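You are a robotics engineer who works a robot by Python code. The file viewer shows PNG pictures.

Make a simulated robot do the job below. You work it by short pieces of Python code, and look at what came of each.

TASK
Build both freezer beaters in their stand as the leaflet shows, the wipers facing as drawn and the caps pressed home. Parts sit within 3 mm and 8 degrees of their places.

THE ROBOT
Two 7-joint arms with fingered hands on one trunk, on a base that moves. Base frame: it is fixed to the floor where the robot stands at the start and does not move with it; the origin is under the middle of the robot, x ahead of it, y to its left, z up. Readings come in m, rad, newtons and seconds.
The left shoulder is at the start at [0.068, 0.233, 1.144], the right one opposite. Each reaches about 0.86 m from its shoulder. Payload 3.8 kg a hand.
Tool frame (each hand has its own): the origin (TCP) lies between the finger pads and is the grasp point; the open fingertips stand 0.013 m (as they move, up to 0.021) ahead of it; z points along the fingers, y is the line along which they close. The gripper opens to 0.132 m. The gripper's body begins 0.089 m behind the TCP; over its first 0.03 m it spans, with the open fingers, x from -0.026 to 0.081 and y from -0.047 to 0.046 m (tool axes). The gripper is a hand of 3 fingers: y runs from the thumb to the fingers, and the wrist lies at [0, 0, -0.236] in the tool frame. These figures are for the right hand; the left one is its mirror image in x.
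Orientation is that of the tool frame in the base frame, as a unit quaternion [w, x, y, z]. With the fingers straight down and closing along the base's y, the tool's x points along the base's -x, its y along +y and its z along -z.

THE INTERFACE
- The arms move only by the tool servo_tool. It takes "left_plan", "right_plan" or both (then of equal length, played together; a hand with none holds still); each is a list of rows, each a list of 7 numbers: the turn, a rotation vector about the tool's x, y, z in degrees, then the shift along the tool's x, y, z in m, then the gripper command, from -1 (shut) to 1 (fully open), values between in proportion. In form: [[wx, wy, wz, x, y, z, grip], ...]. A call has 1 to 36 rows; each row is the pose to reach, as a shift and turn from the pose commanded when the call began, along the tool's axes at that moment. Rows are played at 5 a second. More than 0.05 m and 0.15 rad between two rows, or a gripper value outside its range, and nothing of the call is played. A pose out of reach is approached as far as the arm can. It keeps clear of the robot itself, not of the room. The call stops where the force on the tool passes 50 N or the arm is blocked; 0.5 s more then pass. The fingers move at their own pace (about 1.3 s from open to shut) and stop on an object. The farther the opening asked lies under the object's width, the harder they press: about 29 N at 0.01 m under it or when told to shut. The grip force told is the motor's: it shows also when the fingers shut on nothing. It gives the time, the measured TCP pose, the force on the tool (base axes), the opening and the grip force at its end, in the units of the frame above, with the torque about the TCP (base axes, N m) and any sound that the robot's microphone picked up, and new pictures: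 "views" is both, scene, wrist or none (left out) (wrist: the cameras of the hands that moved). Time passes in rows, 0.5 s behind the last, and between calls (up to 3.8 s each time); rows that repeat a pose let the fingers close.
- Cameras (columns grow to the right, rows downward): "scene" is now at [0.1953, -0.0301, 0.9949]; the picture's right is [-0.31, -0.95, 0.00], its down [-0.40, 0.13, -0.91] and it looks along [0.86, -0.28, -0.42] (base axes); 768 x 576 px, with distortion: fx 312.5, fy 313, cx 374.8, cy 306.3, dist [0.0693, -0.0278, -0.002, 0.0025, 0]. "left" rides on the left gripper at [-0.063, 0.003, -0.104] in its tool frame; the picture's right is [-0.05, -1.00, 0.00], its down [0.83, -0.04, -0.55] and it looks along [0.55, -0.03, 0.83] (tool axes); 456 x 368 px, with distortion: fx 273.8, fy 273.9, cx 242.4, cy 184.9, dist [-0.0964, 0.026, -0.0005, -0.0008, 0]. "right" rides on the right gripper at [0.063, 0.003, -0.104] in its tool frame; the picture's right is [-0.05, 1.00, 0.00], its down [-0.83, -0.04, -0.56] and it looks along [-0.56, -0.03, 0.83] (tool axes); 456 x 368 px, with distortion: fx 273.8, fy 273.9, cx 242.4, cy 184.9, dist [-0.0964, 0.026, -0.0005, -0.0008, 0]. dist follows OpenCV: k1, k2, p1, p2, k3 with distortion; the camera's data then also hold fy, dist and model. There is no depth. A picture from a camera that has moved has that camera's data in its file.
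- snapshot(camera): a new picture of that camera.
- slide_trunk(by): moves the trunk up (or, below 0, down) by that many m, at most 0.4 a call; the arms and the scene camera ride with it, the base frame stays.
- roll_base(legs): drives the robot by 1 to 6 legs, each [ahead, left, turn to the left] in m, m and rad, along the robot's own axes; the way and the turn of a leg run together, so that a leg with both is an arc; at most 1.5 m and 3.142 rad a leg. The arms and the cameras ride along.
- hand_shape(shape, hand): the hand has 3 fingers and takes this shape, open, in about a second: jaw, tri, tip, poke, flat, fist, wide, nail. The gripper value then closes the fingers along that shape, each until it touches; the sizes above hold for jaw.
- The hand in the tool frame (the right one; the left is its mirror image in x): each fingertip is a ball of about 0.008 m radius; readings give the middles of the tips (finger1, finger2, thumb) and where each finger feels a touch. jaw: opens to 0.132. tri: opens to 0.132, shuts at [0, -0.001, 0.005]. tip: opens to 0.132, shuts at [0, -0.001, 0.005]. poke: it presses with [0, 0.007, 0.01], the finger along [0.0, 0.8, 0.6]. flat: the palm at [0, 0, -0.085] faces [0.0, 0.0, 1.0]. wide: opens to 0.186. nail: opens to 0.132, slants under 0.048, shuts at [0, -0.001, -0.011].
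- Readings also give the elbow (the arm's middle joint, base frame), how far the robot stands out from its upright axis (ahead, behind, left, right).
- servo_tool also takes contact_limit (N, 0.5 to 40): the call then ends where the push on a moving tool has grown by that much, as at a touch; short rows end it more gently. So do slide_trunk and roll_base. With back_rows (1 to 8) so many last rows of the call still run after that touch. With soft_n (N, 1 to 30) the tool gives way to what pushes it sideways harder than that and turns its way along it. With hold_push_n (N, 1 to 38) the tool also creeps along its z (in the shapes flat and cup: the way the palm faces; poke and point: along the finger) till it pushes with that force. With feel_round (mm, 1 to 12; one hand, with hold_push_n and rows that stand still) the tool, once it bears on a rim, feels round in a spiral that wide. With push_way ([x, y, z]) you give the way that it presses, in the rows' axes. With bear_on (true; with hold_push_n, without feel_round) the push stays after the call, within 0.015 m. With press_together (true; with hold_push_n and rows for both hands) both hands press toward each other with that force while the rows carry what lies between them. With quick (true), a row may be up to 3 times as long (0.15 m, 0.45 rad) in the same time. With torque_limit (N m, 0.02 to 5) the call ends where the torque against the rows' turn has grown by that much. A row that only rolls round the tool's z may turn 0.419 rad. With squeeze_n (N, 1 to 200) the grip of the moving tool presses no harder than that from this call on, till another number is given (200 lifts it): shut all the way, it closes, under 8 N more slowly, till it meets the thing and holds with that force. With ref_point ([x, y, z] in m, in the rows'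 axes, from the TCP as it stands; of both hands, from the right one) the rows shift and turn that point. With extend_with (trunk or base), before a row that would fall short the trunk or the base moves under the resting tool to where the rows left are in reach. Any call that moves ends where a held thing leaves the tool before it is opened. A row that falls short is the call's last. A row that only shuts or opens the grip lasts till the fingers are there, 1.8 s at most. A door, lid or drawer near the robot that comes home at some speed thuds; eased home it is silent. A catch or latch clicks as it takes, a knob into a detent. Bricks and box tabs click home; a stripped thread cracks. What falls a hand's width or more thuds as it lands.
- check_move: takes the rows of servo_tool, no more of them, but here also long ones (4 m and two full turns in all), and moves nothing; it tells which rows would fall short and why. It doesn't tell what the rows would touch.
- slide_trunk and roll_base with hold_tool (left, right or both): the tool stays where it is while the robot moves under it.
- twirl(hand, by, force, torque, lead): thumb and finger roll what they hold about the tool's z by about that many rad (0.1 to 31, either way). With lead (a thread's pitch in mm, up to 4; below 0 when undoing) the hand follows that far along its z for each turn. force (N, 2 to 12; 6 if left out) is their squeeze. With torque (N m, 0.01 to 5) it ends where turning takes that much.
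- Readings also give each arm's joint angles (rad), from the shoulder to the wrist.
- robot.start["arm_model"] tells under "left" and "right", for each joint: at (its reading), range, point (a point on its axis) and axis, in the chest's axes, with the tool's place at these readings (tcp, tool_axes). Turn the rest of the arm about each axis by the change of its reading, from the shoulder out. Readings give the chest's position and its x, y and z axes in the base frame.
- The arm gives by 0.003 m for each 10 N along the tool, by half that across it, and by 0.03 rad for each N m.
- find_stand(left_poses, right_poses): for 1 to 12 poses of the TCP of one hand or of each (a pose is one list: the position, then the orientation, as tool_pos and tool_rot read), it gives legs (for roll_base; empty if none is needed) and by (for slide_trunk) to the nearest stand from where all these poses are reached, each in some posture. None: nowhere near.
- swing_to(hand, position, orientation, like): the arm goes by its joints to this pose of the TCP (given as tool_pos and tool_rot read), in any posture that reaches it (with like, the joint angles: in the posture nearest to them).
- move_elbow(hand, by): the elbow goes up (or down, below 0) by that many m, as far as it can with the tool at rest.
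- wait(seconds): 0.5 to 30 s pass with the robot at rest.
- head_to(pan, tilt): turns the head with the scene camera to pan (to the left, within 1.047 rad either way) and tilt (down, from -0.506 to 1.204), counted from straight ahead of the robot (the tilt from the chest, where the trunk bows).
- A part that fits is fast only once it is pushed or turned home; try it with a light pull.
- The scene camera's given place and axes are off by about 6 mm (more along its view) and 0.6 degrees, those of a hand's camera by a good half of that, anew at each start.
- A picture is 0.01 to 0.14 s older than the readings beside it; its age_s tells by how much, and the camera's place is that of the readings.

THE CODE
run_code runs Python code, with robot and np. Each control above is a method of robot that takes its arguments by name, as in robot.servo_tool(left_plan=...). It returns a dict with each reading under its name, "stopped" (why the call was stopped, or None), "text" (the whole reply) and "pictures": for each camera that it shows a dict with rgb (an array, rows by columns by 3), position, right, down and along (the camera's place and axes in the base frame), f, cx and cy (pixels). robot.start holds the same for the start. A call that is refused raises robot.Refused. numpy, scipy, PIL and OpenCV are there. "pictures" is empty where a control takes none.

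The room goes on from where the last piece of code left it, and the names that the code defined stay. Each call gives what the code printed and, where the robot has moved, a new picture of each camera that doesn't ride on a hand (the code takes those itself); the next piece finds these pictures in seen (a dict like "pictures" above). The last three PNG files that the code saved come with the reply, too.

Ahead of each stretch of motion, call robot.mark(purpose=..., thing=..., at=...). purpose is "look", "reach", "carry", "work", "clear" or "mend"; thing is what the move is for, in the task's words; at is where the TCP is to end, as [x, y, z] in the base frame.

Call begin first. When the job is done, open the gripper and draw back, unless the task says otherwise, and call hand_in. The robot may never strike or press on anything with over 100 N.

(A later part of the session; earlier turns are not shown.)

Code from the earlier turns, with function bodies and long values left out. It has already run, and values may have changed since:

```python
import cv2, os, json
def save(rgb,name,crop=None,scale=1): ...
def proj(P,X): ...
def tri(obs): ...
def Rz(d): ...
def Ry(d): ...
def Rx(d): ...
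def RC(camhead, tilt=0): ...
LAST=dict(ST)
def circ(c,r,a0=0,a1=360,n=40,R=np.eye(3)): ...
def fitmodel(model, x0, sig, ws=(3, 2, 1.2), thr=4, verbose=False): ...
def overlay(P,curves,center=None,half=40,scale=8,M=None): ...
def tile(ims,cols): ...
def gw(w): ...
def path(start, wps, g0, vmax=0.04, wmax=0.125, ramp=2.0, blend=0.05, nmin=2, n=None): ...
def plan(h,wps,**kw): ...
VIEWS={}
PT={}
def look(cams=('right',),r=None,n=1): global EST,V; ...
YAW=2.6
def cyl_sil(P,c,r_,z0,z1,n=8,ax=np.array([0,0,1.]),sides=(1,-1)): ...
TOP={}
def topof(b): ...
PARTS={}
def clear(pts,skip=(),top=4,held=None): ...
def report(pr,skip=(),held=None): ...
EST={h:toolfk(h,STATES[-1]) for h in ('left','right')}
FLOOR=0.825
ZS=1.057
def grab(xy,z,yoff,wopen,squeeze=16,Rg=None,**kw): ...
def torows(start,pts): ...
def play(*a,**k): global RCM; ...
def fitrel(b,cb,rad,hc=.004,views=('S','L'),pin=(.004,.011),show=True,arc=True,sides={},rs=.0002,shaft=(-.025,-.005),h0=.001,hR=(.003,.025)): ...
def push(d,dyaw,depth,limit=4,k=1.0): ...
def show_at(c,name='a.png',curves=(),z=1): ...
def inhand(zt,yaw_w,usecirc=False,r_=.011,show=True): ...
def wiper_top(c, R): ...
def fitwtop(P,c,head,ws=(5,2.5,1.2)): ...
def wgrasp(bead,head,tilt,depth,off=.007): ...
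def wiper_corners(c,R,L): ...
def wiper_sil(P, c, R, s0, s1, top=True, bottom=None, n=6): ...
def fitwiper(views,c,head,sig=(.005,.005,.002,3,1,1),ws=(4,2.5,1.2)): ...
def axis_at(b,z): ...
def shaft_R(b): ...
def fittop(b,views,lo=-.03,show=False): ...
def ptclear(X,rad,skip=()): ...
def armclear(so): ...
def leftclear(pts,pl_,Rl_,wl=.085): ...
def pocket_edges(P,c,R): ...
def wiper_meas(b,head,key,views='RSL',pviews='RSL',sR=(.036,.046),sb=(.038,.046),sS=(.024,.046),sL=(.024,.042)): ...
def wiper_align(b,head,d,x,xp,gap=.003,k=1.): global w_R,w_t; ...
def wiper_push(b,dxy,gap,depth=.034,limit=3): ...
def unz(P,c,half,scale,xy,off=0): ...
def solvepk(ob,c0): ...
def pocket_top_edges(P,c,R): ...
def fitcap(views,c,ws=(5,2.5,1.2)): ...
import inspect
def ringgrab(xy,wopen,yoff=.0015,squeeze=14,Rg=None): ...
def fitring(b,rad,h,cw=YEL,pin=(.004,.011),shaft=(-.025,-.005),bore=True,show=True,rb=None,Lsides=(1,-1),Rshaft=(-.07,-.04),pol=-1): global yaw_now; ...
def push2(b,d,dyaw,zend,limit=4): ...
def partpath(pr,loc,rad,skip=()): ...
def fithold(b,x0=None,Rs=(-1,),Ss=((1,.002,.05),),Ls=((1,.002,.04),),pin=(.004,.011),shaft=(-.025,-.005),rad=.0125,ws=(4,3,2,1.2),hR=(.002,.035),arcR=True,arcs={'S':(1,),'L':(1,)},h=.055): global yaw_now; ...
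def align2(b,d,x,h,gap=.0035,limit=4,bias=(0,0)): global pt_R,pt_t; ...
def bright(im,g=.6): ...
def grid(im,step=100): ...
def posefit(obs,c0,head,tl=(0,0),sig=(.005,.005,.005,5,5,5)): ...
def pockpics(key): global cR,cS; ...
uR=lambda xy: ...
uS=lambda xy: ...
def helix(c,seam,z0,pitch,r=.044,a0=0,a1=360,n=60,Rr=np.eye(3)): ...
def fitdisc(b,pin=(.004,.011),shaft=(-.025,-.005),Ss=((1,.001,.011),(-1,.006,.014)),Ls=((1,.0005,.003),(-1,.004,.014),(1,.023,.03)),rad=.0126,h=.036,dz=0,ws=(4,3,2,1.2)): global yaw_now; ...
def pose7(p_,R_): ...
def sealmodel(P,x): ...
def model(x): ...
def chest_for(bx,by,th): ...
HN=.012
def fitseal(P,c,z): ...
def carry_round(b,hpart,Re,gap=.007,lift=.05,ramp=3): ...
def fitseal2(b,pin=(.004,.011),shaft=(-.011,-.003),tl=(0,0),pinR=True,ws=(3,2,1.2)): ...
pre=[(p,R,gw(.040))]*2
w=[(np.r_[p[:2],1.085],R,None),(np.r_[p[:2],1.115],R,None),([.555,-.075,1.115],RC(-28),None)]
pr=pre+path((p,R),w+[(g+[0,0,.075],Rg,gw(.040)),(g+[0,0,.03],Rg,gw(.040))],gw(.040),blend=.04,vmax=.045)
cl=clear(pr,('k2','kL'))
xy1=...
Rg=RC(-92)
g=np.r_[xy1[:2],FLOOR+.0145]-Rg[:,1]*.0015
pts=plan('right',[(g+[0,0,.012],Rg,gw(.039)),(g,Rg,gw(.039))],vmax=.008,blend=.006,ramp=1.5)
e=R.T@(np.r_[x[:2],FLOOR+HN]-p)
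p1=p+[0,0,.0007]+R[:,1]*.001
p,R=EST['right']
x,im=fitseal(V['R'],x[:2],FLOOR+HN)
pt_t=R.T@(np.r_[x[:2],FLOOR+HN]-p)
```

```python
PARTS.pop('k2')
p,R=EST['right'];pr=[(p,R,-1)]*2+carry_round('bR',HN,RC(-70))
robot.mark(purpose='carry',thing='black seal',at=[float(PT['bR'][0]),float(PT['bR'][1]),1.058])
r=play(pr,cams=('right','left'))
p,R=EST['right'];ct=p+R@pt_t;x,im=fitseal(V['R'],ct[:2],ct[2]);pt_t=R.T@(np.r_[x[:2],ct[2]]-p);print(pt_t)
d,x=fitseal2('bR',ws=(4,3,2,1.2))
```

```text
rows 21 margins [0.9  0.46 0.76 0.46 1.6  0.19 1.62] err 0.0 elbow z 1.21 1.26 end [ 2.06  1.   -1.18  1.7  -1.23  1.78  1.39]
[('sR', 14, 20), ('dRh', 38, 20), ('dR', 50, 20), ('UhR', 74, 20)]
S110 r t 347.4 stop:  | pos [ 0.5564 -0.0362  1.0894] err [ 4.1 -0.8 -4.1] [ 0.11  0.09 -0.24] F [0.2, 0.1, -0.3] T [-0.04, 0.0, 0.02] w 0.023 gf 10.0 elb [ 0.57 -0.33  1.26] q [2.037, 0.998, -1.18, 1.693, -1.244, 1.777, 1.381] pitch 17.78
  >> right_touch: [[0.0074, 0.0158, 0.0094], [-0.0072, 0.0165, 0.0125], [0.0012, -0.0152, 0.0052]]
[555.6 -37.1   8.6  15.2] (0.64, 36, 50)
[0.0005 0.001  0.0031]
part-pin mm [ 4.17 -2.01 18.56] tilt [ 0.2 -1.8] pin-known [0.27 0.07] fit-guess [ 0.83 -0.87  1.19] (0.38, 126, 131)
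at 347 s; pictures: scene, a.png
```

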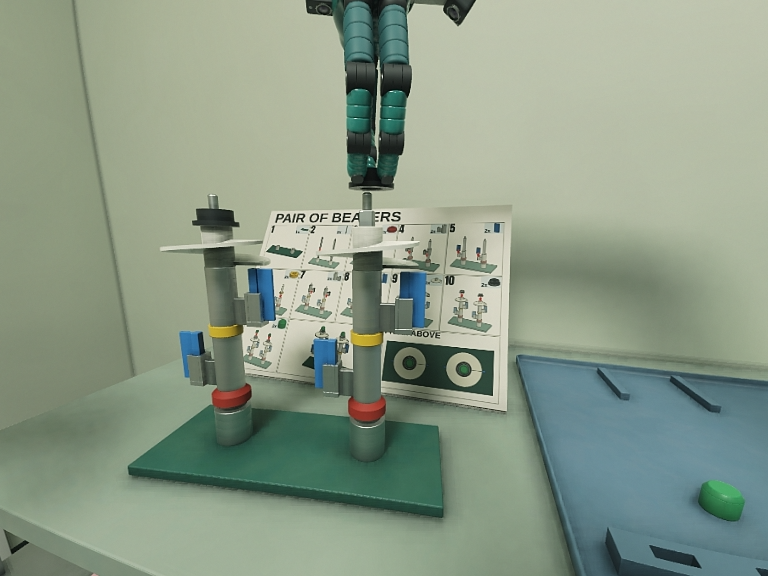

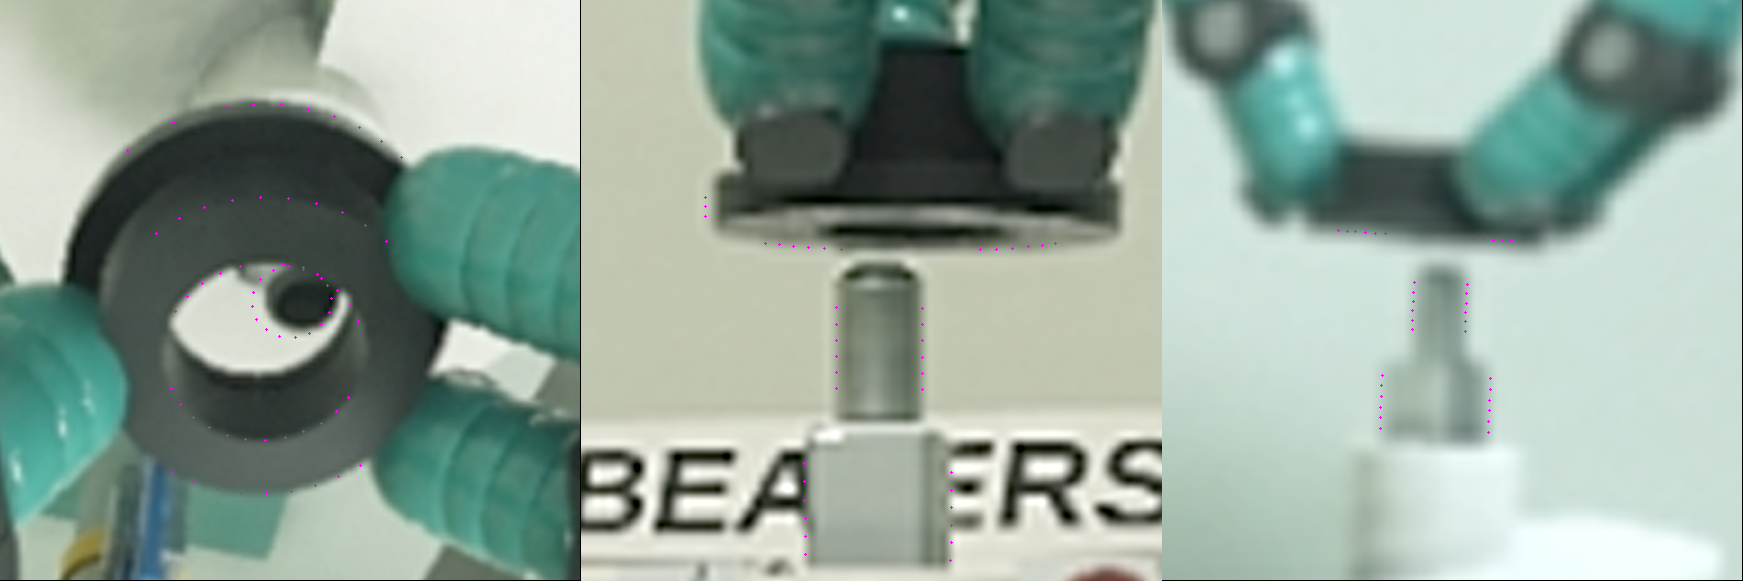

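```python
p,R=EST['right'];pt_R=R.T@Rz(YAW)
r=align2('bR',np.array([.0037,-.0022,d[2]]),x,HN,gap=.0035)
d,x=fitseal2('bR',pin=None)
```

```text
S111 r t 348.7 stop:  | pos [ 0.5506 -0.0339  1.0767] err [-2.6  0.1  2.3] [-0.21 -0.12  0.04] F [0.4, -0.3, -0.1] T [-0.01, 0.0, -0.04] w 0.023 gf 10.0 elb [ 0.57 -0.32  1.25] q [2.012, 0.986, -1.183, 1.693, -1.232, 1.763, 1.386] pitch 17.78
  >> right_touch: [[0.0072, 0.0162, 0.0087], [-0.0067, 0.0165, 0.0129], [0.0013, -0.0151, 0.0055]]
part-pin mm [-2.14  0.39  5.55] tilt [ 0.2 -0.7] pin-known [0.37 0.1 ] fit-guess [-0.    0.15 -0.25] (0.38, 97, 107)
at 349 s; pictures: scene, a.png
```

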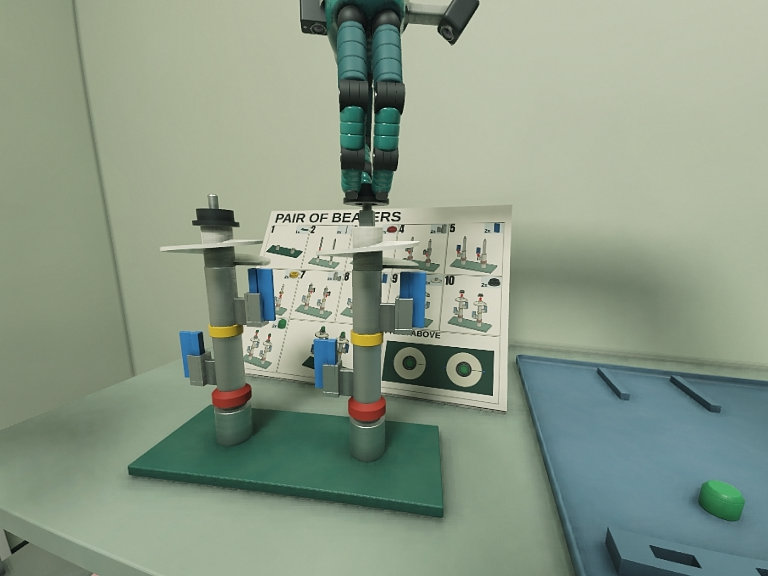

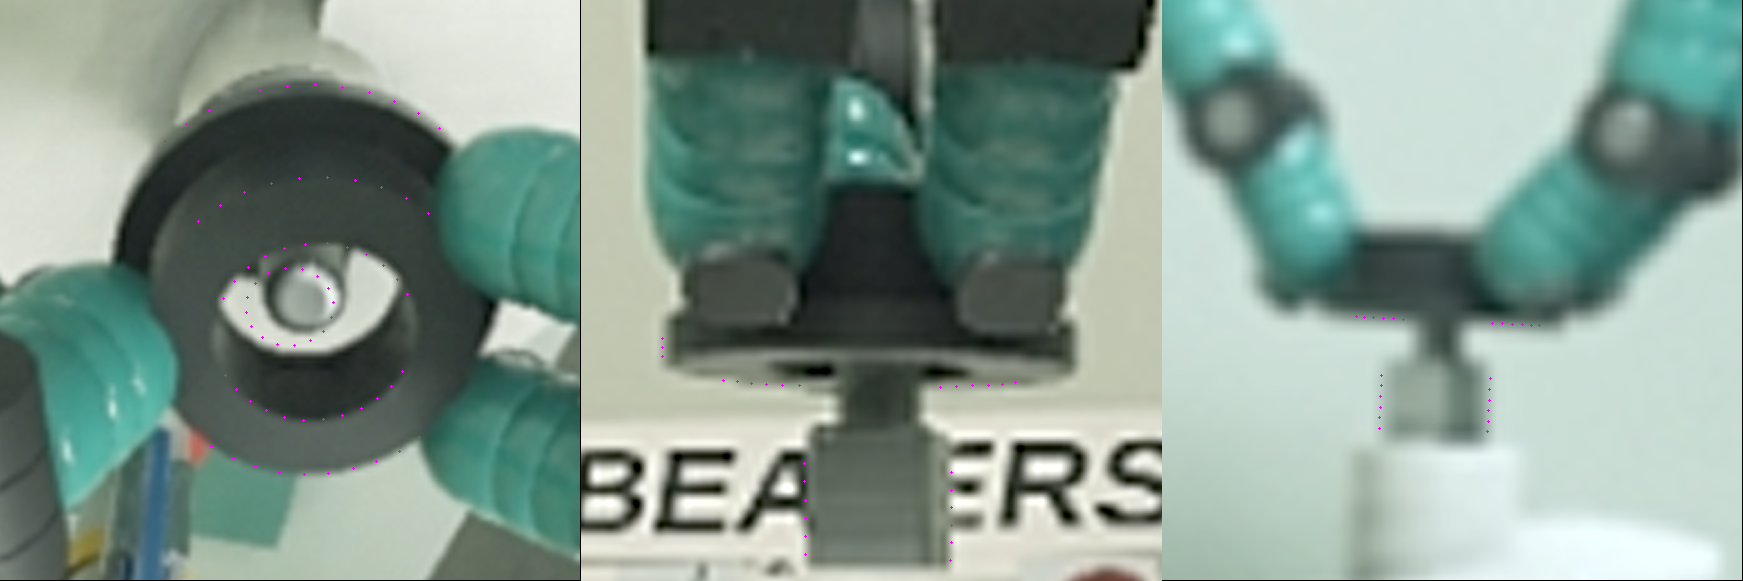

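```python
r=push2('bR',np.array([-.0008,.0008,.0056]),0,1.052)
show_at(np.r_[topof('bR')[:2],1.05],z=.9)
```

```text
S112 r t 351.0 stop: stopped in row 9 (right hand): the force on the tool changed | pos [ 0.5515 -0.0349  1.0583] err [ 0.2 -0.2  6.3] [ 0.01 -0.01 -0.03] F [0.2, -0.7, 0.4] T [0.04, -0.01, 0.0] w 0.0233 gf 12.3 elb [ 0.58 -0.33  1.24] q [1.979, 0.991, -1.192, 1.721, -1.257, 1.733, 1.391] pitch 17.78
  >> right_touch: [[0.0085, 0.0162, 0.0103], [-0.007, 0.0158, 0.0128], [0.001, -0.0146, 0.0054]]
bottom below shoulder 12.8
at 351 s; pictures: scene, a.png
```

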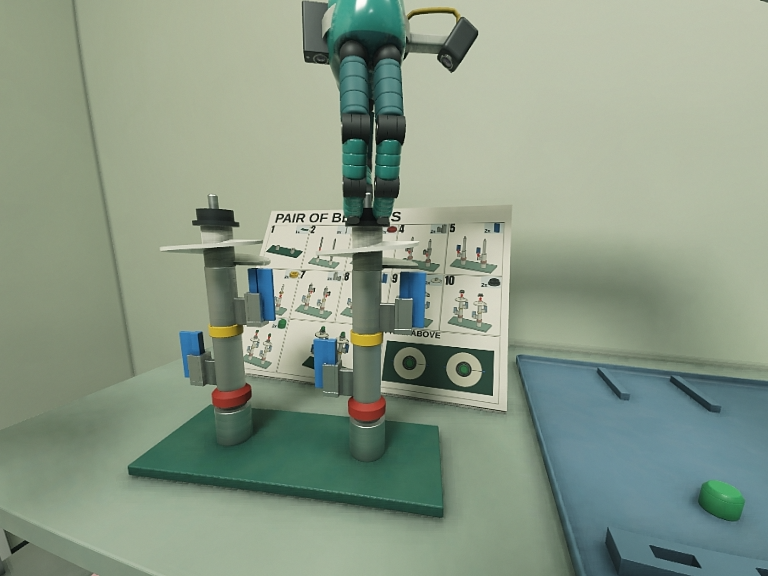

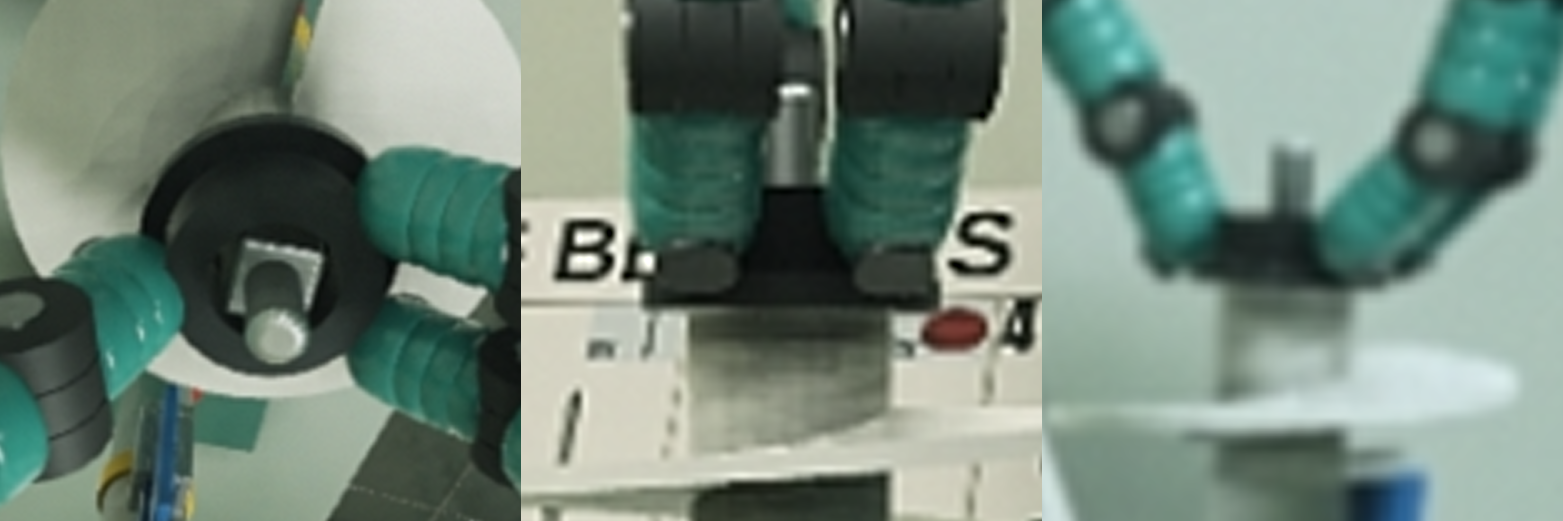

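```python
p,R=EST['right']
PARTS['kR']=(topof('bR')[:2],.019,1.056,1.043)
pre=[(p,R,gw(.040))]*2
Rg=RC(-80);g=np.r_[PARTS['g1'][0],FLOOR+.018]-Rg[:,1]*.002
w=[(np.r_[p[:2],1.08],R,None),(np.r_[p[:2],1.108],R,None),([.556,-.13,1.10],R,None)]
pr=pre+path((p,R),w+[(g+[0,0,.075],Rg,gw(.034)),(g+[0,0,.028],Rg,gw(.034))],gw(.040),blend=.03,vmax=.042)
report(pr[2:],skip=('g1','kR'));cl=clear(pr,('g1','kR'))
if cl[0][1]>=4:
    robot.mark(purpose='reach',thing='green cap',at=[float(v) for v in g])
    r=play(pr,cams=('right','left'))
    x,info,ims=fitcap([V['R'],V['S']],PARTS['g1'][0]);print(x,info);xy1=x.copy()
    c=np.r_[x[:2],FLOOR+.01]
    save(tile([overlay(V['R'],[],center=proj(V['R'],c)[0],half=35,scale=8),overlay(V['S'],[],center=proj(V['S'],c)[0],half=35,scale=8),np.vstack([a[:280] for a in ims])],3),'a.png')
```

```text
rows 13 margins [0.92 0.67 1.2  0.15 1.29 0.19 1.62] err 0.0 elbow z 1.22 1.26 end [ 1.4   1.85 -1.36  2.35 -1.57  1.17  1.2 ]
[('sR', 14, 0), ('dRh', 17, 0), ('dR', 23, 0), ('rack6', 38, 12)]
S113 r t 355.2 stop:  | pos [ 0.5544 -0.32    0.8731] err [-1.  -1.   2.1] [0.19 0.15 0.05] F [0.7, 0.1, 0.0] T [0.01, 0.04, 0.03] w 0.0351 gf 0.1 elb [ 0.47 -0.59  1.23] q [1.325, 1.861, -1.281, 2.356, -1.56, 1.173, 1.194] pitch 17.77
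[ 0.5536 -0.3193  0.0115  0.0183  0.0104] (0.46, 53, 54)
at 355 s; pictures: scene, a.png
```

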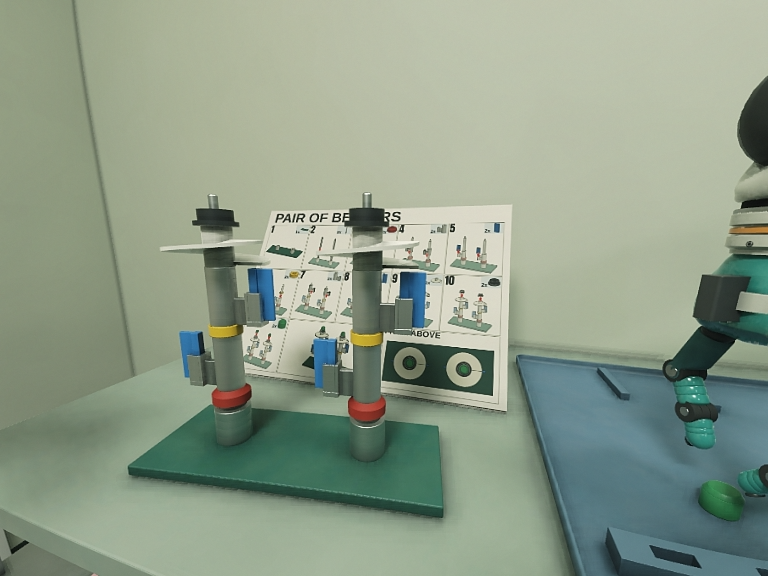

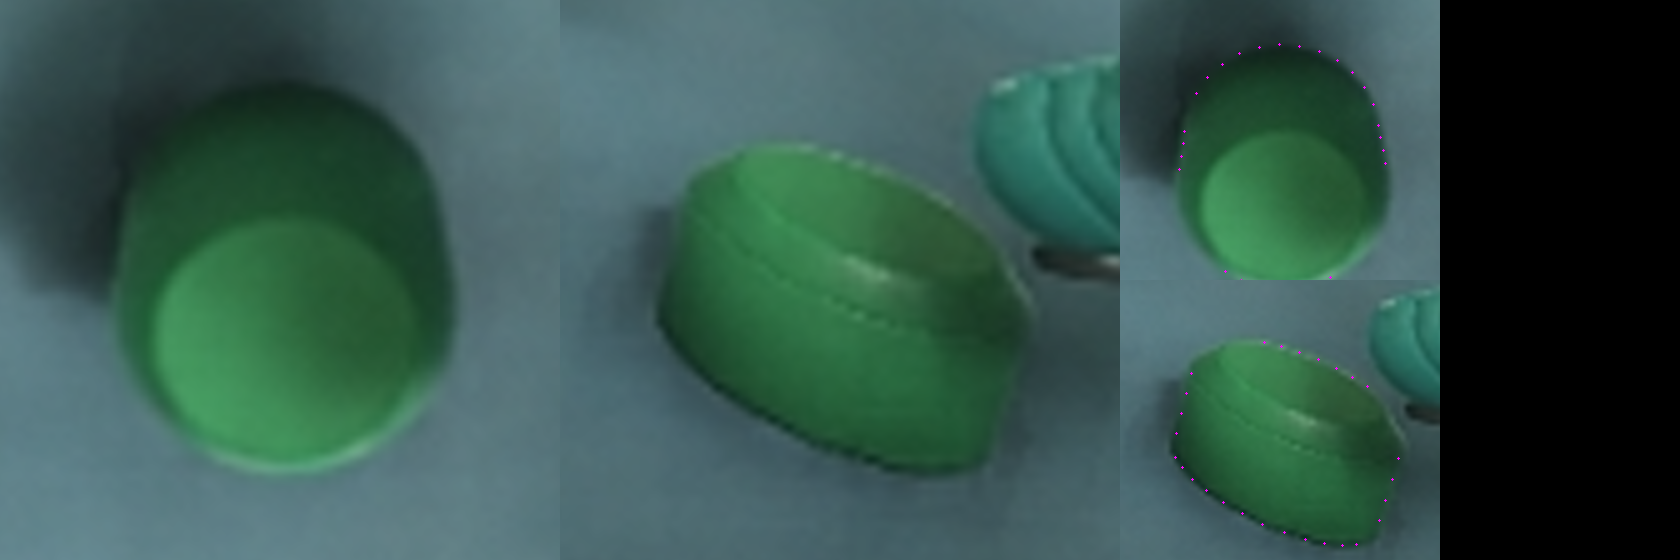

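```python
r=grab(xy1[:2],FLOOR+.0172,.002,.034,22,Rg=RC(-80),cams=('right','left'))
p,R=EST['right'];GRN=(-.5,1,-.5)
def fitcaptop(P,c):
    def model(x): return [(P,circ([x[0],x[1],c[2]],x[2],0,360,30),-1)]
    x,info=fitmodel(model,[c[0],c[1],.0088],[.004,.004,.001],ws=(5,3,2,1.2),thr=1.5);print('cap top',np.round(x*1e3,1),info)
    return np.r_[x[:2],c[2]],overlay(P,[model(x)[0][1][0]],half=50,scale=6)
# top's height from the hover picture and the scene picture
Rh=VIEWS['R113'];cc=np.r_[xy1[:2],FLOOR+.01]
ctop,e=tri([(Rh,unz(Rh,cc,35,8,(286,339))),(VIEWS['S113'],unz(VIEWS['S113'],cc,35,8,(868,216),560))]);print(ctop,e)
HC=.020
ct,im=fitcaptop(V['R'],np.r_[xy1[:2],FLOOR+HC]);pt_t=R.T@(ct-p);pt_R=R.T@Rz(YAW);print(pt_t,LAST['right_fingertips'])
save(tile([im,cv2.resize(V['R']['rgb'],None,fx=1.6,fy=1.6)],2),'a.png')
```

```text
S114 r t 357.9 stop:  | pos [ 0.5551 -0.3149  0.8399] err [-0.5  4.1 -2.3] [0.13 0.07 0.15] F [0.0, -0.4, 0.1] T [-0.02, 0.0, 0.02] w 0.0157 gf 11.9 elb [ 0.49 -0.58  1.21] q [1.264, 1.789, -1.311, 2.332, -1.662, 1.126, 1.244] pitch 17.78
  >> right_mean force: [-0.06, -0.05, 0.55] | right_touch: [[0.0089, 0.0118, 0.005], [-0.006, 0.0067, 0.0055], [0.0007, -0.0099, 0.0038]]
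[ 0.5534 -0.3192  0.8438] [array([ 0.2, -0.2]), array([-0.2, -0.2])]
cap top [ 554.5 -319.1    8.8] (0.48, 26, 30)
[ 0.0041  0.0013 -0.0051] [[0.0122, 0.0177, 0.0047], [-0.0121, 0.0096, 0.0047], [0.0005, -0.0178, 0.0035]]
at 358 s; pictures: scene, a.png
```

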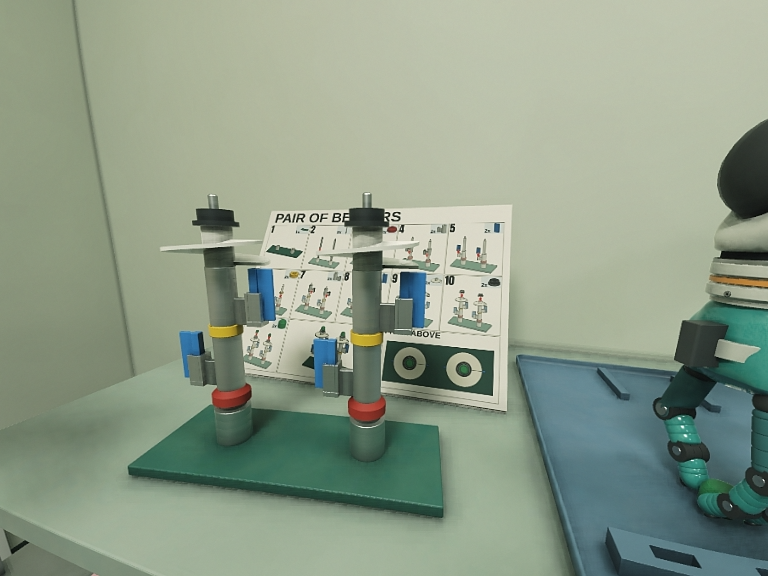

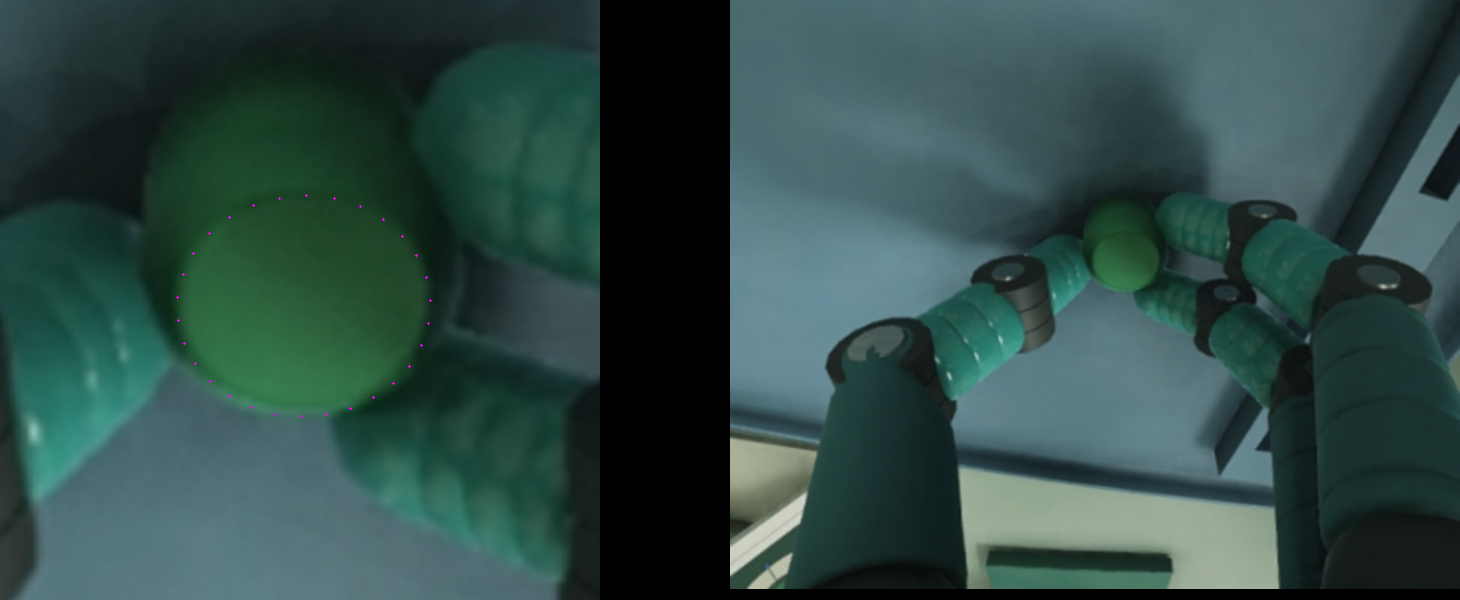

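```python
HC=.019
ct,im=fitcaptop(V['R'],np.r_[ct[:2],FLOOR+HC]);e=R.T@(ct-p);print(e)
p1=p+R[:,0]*e[0]*.85+[0,0,.002]
robot.mark(purpose='mend',thing='green cap',at=[float(v) for v in p1])
r=play([(p,R,gw(.029)),((p+p1)/2,R,gw(.029)),(p1,R,gw(.029)),(p1,R,gw(.029))]+[(p1,R,-1)]*3,squeeze_n=22,cams=('right','left'))
p,R=EST['right'];ct,im=fitcaptop(V['R'],ct);pt_t=R.T@(ct-p);pt_R=R.T@Rz(YAW);print(pt_t,LAST['right_fingertips'])
save(tile([im,cv2.resize(V['R']['rgb'],None,fx=1.6,fy=1.6)],2),'a.png')
```

```text
cap top [ 554.4 -318.6    8.9] (0.48, 26, 30)
[ 0.0035  0.0013 -0.0041]
S115 r t 361.0 stop:  | pos [ 0.5562 -0.3188  0.8416] err [ 0.6 -1.  -0.3] [ 0.08 -0.11 -0.06] F [0.1, 0.5, 0.3] T [-0.04, 0.03, 0.06] w 0.0175 gf 21.9 elb [ 0.48 -0.58  1.21] q [1.26, 1.805, -1.309, 2.332, -1.655, 1.119, 1.229] pitch 17.78
  >> right_mean force: [-0.01, -0.28, 0.13] | right_touch: [[0.0094, 0.0105, 0.0041], [-0.0079, 0.01, 0.0043], [0.0007, -0.0096, 0.003]]
cap top [ 554.  -318.9    9.1] (0.49, 26, 30)
[-0.0004  0.0022 -0.0024] [[0.0119, 0.0151, 0.0044], [-0.0124, 0.0138, 0.0039], [0.0002, -0.0162, 0.0027]]
at 361 s; pictures: scene, a.png
```

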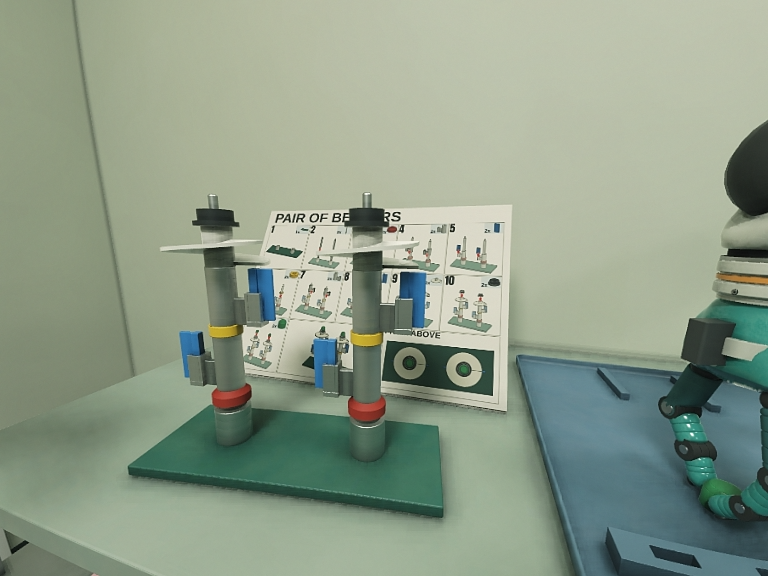

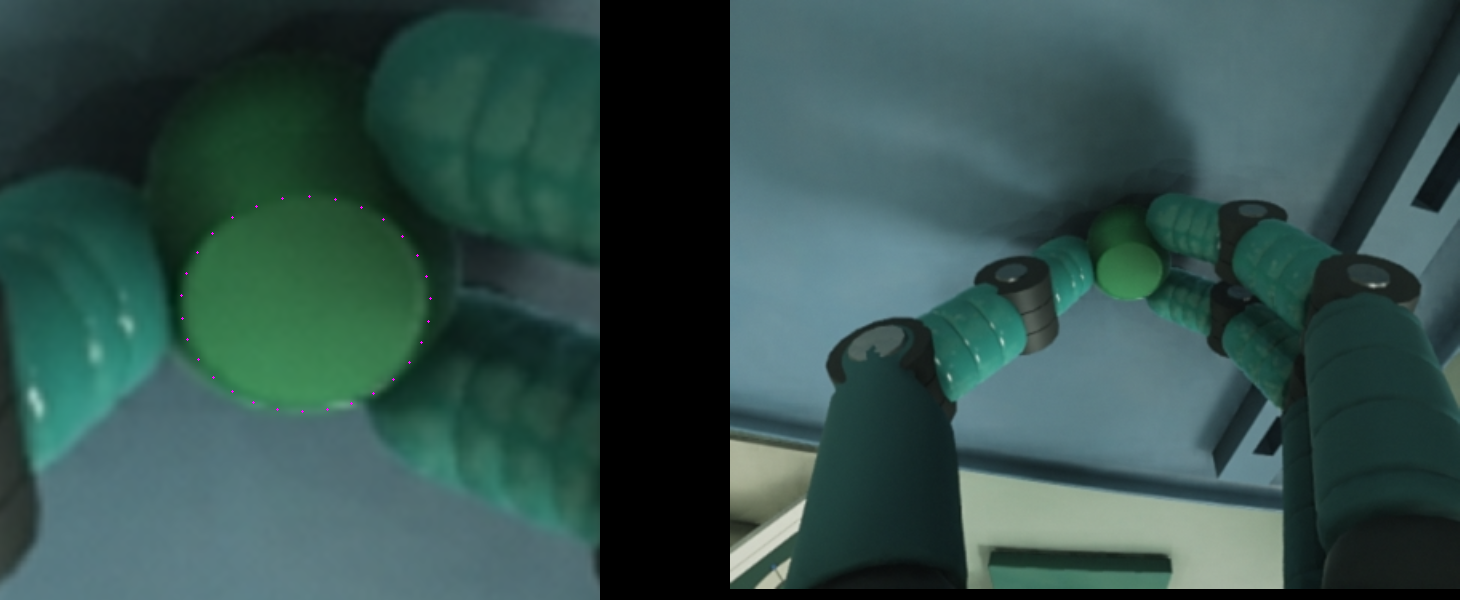

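```python
PARTS.pop('g1')
pr=carry_round('bL',HC,RC(-14),gap=.0065,ramp=2.5)
robot.mark(purpose='carry',thing='green cap',at=[float(PT['bL'][0]),float(PT['bL'][1]),1.074])
r=play(pr,cams=('right','left'))
p,R=EST['right'];ct=p+R@pt_t;cb=ct-[0,0,HC];T=topof('bL')
def cappics(b,cv_=(),name='a.png',dz=.018):
    T=topof(b)
    save(grid(tile([overlay(V[k],list(cv_),center=proj(V[k],T+[0,0,dz])[0],half=h_,scale=s_)[::d_,::d_] for k,h_,s_,d_ in (('R',58,5,1),('S',29,10,1),('L',24.2,12,-1))],3)),name)
cappics('bL',[circ(ct,.009,n=16)[0],circ(cb,.0115,n=20)[0],circ(T+[0,0,.0145],.004,n=10)[0]])
```

```text
rows 19 margins [0.86 0.71 1.27 0.16 1.23 0.12 1.78] err 0.0 elbow z 1.21 1.25 end [ 2.11  0.52 -1.15  1.11 -1.41  1.84  0.29]
[('sL', 14, 18), ('kL', 26, 18), ('sR', 27, 14), ('rack6', 28, 0)]
S116 r t 365.2 stop:  | pos [0.547  0.1071 1.0953] err [-0.   0.7  0.7] [-0.33  0.05 -0.2 ] F [-0.5, 0.2, 0.4] T [0.05, -0.04, -0.01] w 0.0175 gf 21.7 elb [ 0.53 -0.19  1.27] q [2.194, 0.546, -1.307, 1.101, -1.279, 1.768, 0.269] pitch 18.12
  >> right_touch: [[0.0078, 0.0115, 0.0052], [-0.0075, 0.0097, 0.0042], [0.0006, -0.0107, 0.0025]]
at 365 s; pictures: scene, a.png
```

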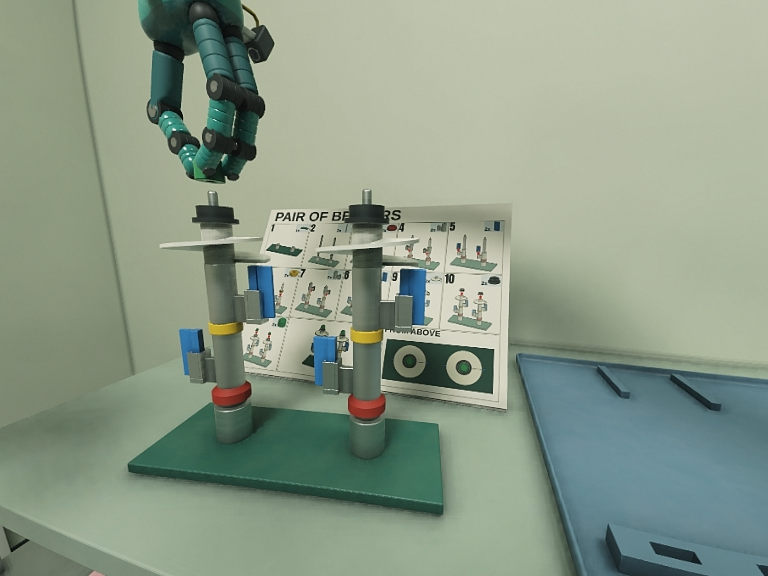

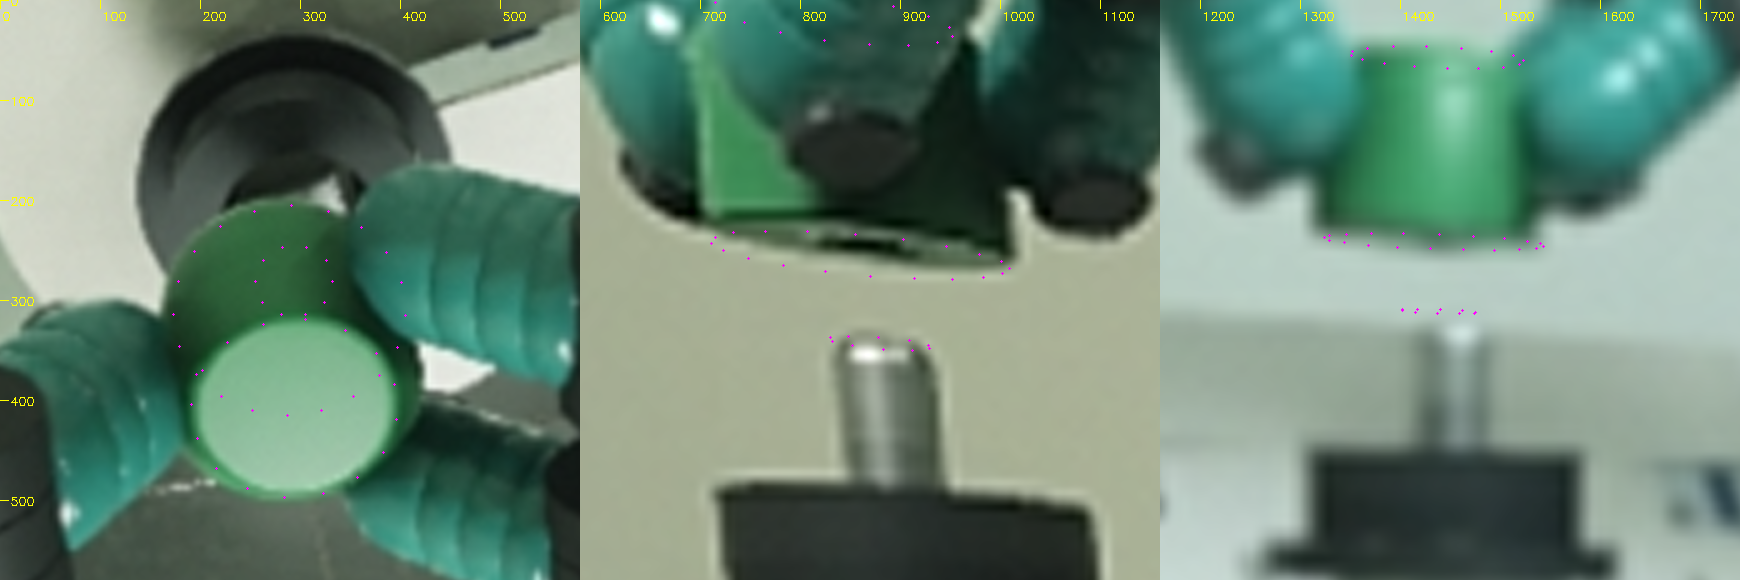

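```python
def fitcap2(b,pin=(.003,.011),Ss=((1,.001,.011),(-1,.0007,.004)),Ls=((1,.0007,.004),(-1,.0007,.003)),tl=(0,0),ws=(3,2,1.2),Rs=(-1,),dz=.0005):
    p,R=EST['right'];ct=p+R@pt_t;T=topof(b);h=HC;rc=.0116
    def model(x):
        c=np.array(x[:3]);Rr=Rx(x[3])@Ry(x[4]);t=np.r_[x[6:8],ZS];o=[]
        P=V['R'];cr=c+np.r_[x[8:10],0];top=cr+Rr[:,2]*h;hd=np.degrees(np.arctan2(*(c-P['position'])[1::-1]))
        o+=[(P,circ(top,.0088,hd+60,hd+300,20,Rr),-1),(P,circ(cr,rc,hd+150,hd+250,12,Rr),-1,GRN)]
        for k,sp in (('S',Ss),('L',Ls)):
            P=V[k];hd=np.degrees(np.arctan2(*(c-P['position'])[1::-1]))
            below=P['position'][2]<c[2];a0=hd if below else hd+180
            X,Tt,N=circ(c,rc,a0-80,a0+80,26,Rr);N=N*.2-Rr[:,2]
            u=np.cross([0,0,1.],c-P['position']);lat=(X-c)@u/np.linalg.norm(u)/rc;m=(np.abs(lat)>.4)&(np.abs(lat)<.85)
            o.append((P,(X[m],Tt[m],N[m]),1))
            for s_,a,b_ in sp:o+=[(P,e,0) if (k,s_)!=('S',1) else (P,e,-1,GRN) for e in cyl_sil(P,c,rc,a,b_,5,Rr[:,2],(s_,))]
            o+=[(P,e,0) for e in cyl_sil(P,t,.004,pin[0],pin[1],8)]
        return o
    cb=ct-[0,0,h-dz]
    x,info=fitmodel(model,[*cb,*tl,YAW,*T[:2],0,0],[.003,.003,.003,3,3,1,.003,.003,.001,.001],ws=ws,thr=2)
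    d=np.r_[x[:2]-x[6:8],x[2]-ZS]
    print('part-pin mm',np.round(d*1e3,2),'tilt',np.round(x[3:5],1),'pin-known',np.round((x[6:8]-T[:2])*1e3,2),'fit-guess',np.round((x[:3]-cb)*1e3,2),'Roff',np.round(x[8:]*1e3,2),info,'sd',np.round(fitmodel.sd[3:5],1))
    md=model(x)
    save(grid(tile([overlay(V[k],[m[1][0] for m in md if m[0] is V[k]],center=proj(V[k],T+[0,0,.018])[0],half=h_,scale=s_)[::d_,::d_] for k,h_,s_,d_ in (('R',58,5,1),('S',29,10,1),('L',24.2,12,-1))],3)),'a.png')
    return d,x
d,x=fitcap2('bL')
```

```text
part-pin mm [-1.52 -0.6  22.44] tilt [ 3.  -1.6] pin-known [2.52 1.85] fit-guess [1.05 0.53 0.26] Roff [-0.04  0.14] (0.25, 100, 108) sd [0.3 0.3]
at 365 s; pictures: a.png
```

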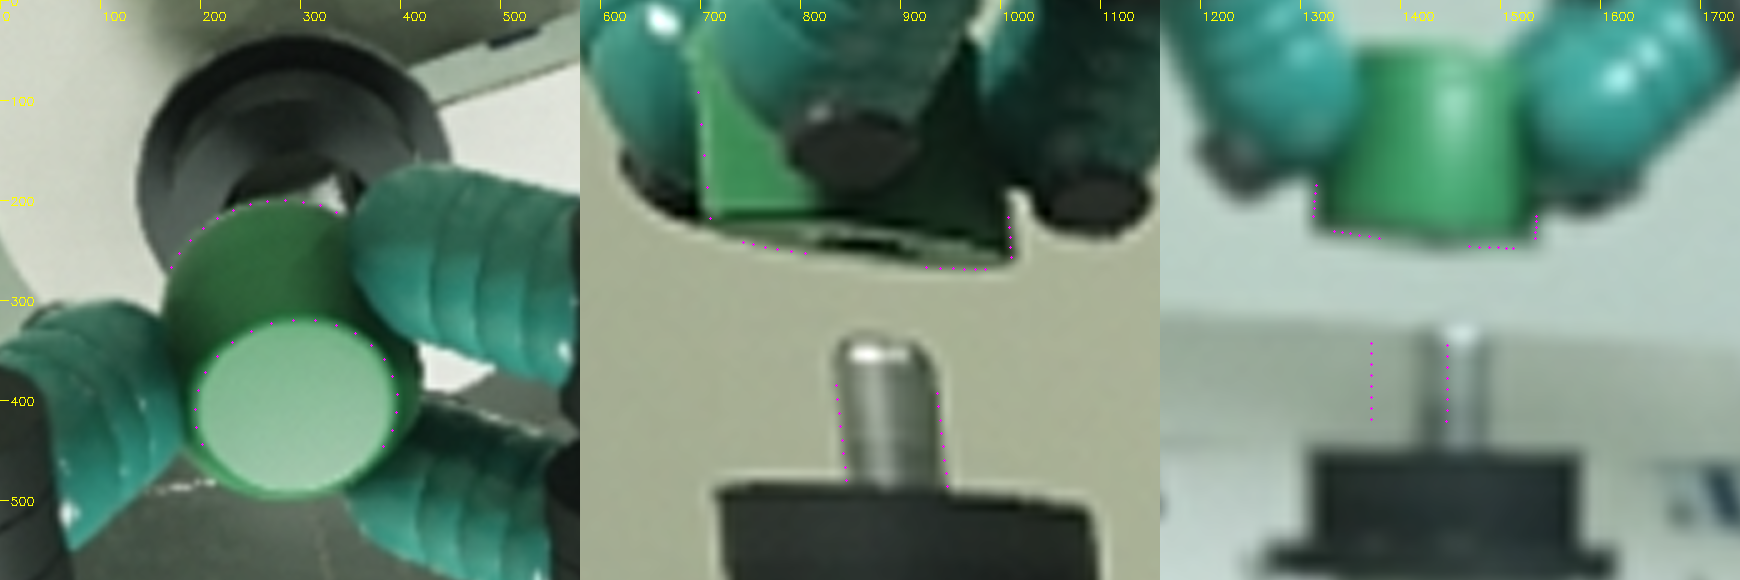

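```python
src=inspect.getsource(fitcap2).replace("o+=[(P,e,0) for e in cyl_sil(P,t,.004,pin[0],pin[1],8)]","o+=[(P,e,1) for e in cyl_sil(P,t,.004,pin[0],pin[1],8)]").replace("T=topof(b);h=HC","T=topof(b)+T_off;h=HC")
T_off=np.array([-.0009,-.0011,0]);exec(src)
d,x=fitcap2('bL',ws=(2,1.5,1.2),tl=(3,-1.5))
```

```text
part-pin mm [ 2.26  2.35 22.44] tilt [ 3.  -1.6] pin-known [-0.36 -0.  ] fit-guess [1.05 0.53 0.26] Roff [-0.04  0.15] (0.25, 108, 108) sd [0.3 0.3]
at 365 s; pictures: a.png
```

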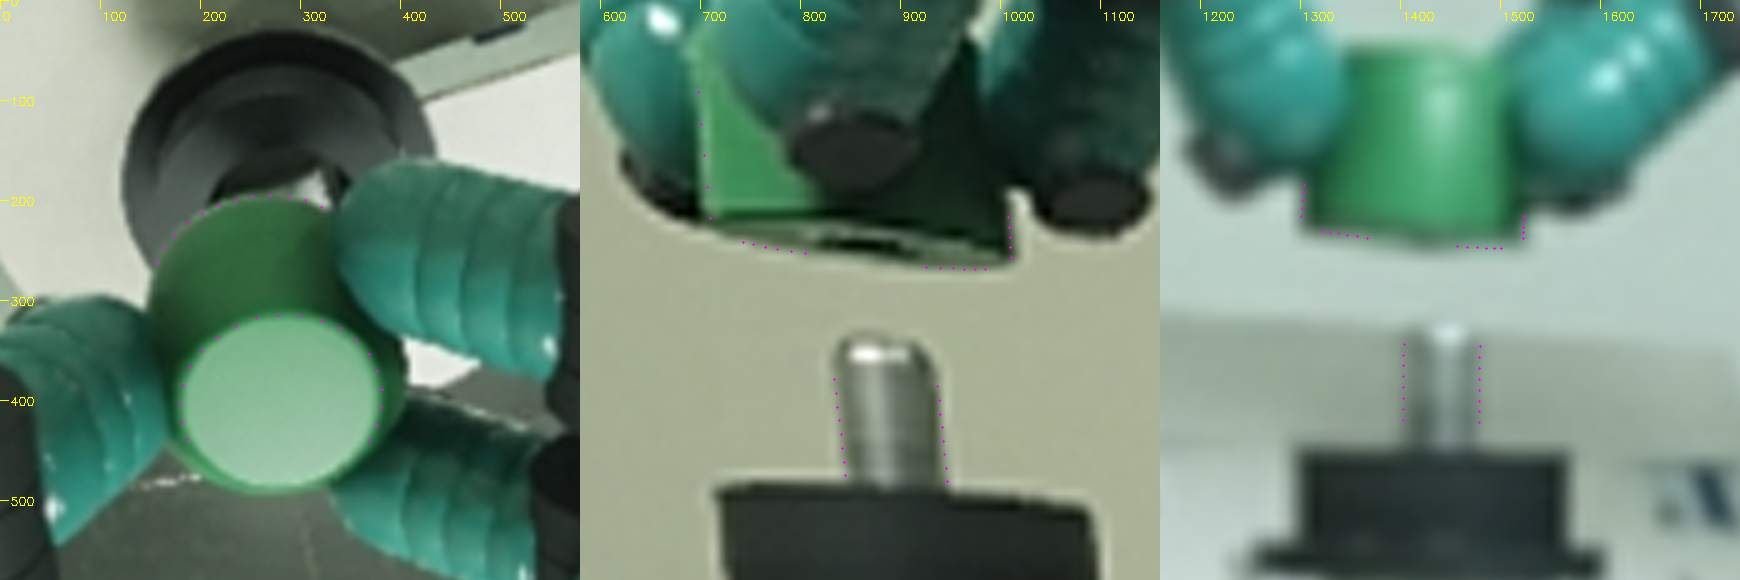

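```python
p,R=EST['right'];pt_R=R.T@Rz(YAW)
TOP['bL']=(topof('bL')+T_off+[-.00036,0,0],YAW);T_off=np.zeros(3)
def align3(b,d,x,h,dz_end,k=.75):
    global pt_t,pt_R
    p,R=EST['right'];cb=np.array(x[:3]);Rr=Rx(x[3])@Ry(x[4])
    pt_t=R.T@(cb+Rr[:,2]*h-p);dR=shaft_R(b)@Rr.T
    p1=cb-np.r_[d[:2]*k,d[2]-dz_end]+dR@(p-cb)
    return play(path((p,R),[(p1,dR@R,-1)],-1,vmax=.004,wmax=.03,ramp=1,nmin=3),cams=('right','left'),contact_limit=3)
r=align3('bL',d,x,HC,.017)
d,x=fitcap2('bL',ws=(2,1.5,1.2),dz=0)
```

```text
S117 r t 366.3 stop:  | pos [0.5466 0.1048 1.0901] err [ 0.8 -1.3  0.3] [ 0.1  -0.26 -0.05] F [-0.1, -0.3, -0.1] T [-0.07, 0.0, -0.02] w 0.0175 gf 22.0 elb [ 0.52 -0.17  1.27] q [2.192, 0.51, -1.318, 1.035, -1.265, 1.812, 0.239] pitch 18.12
  >> right_touch: [[0.0084, 0.0105, 0.0052], [-0.0078, 0.0097, 0.005], [0.001, -0.0103, 0.003]]
part-pin mm [ 1.27 -0.23 17.57] tilt [ 0.2 -0.1] pin-known [-0.05 -0.09] fit-guess [-0.18  0.47  0.28] Roff [ 0.36 -0.3 ] (0.24, 108, 108) sd [0.3 0.2]
at 366 s; pictures: scene, a.png
```

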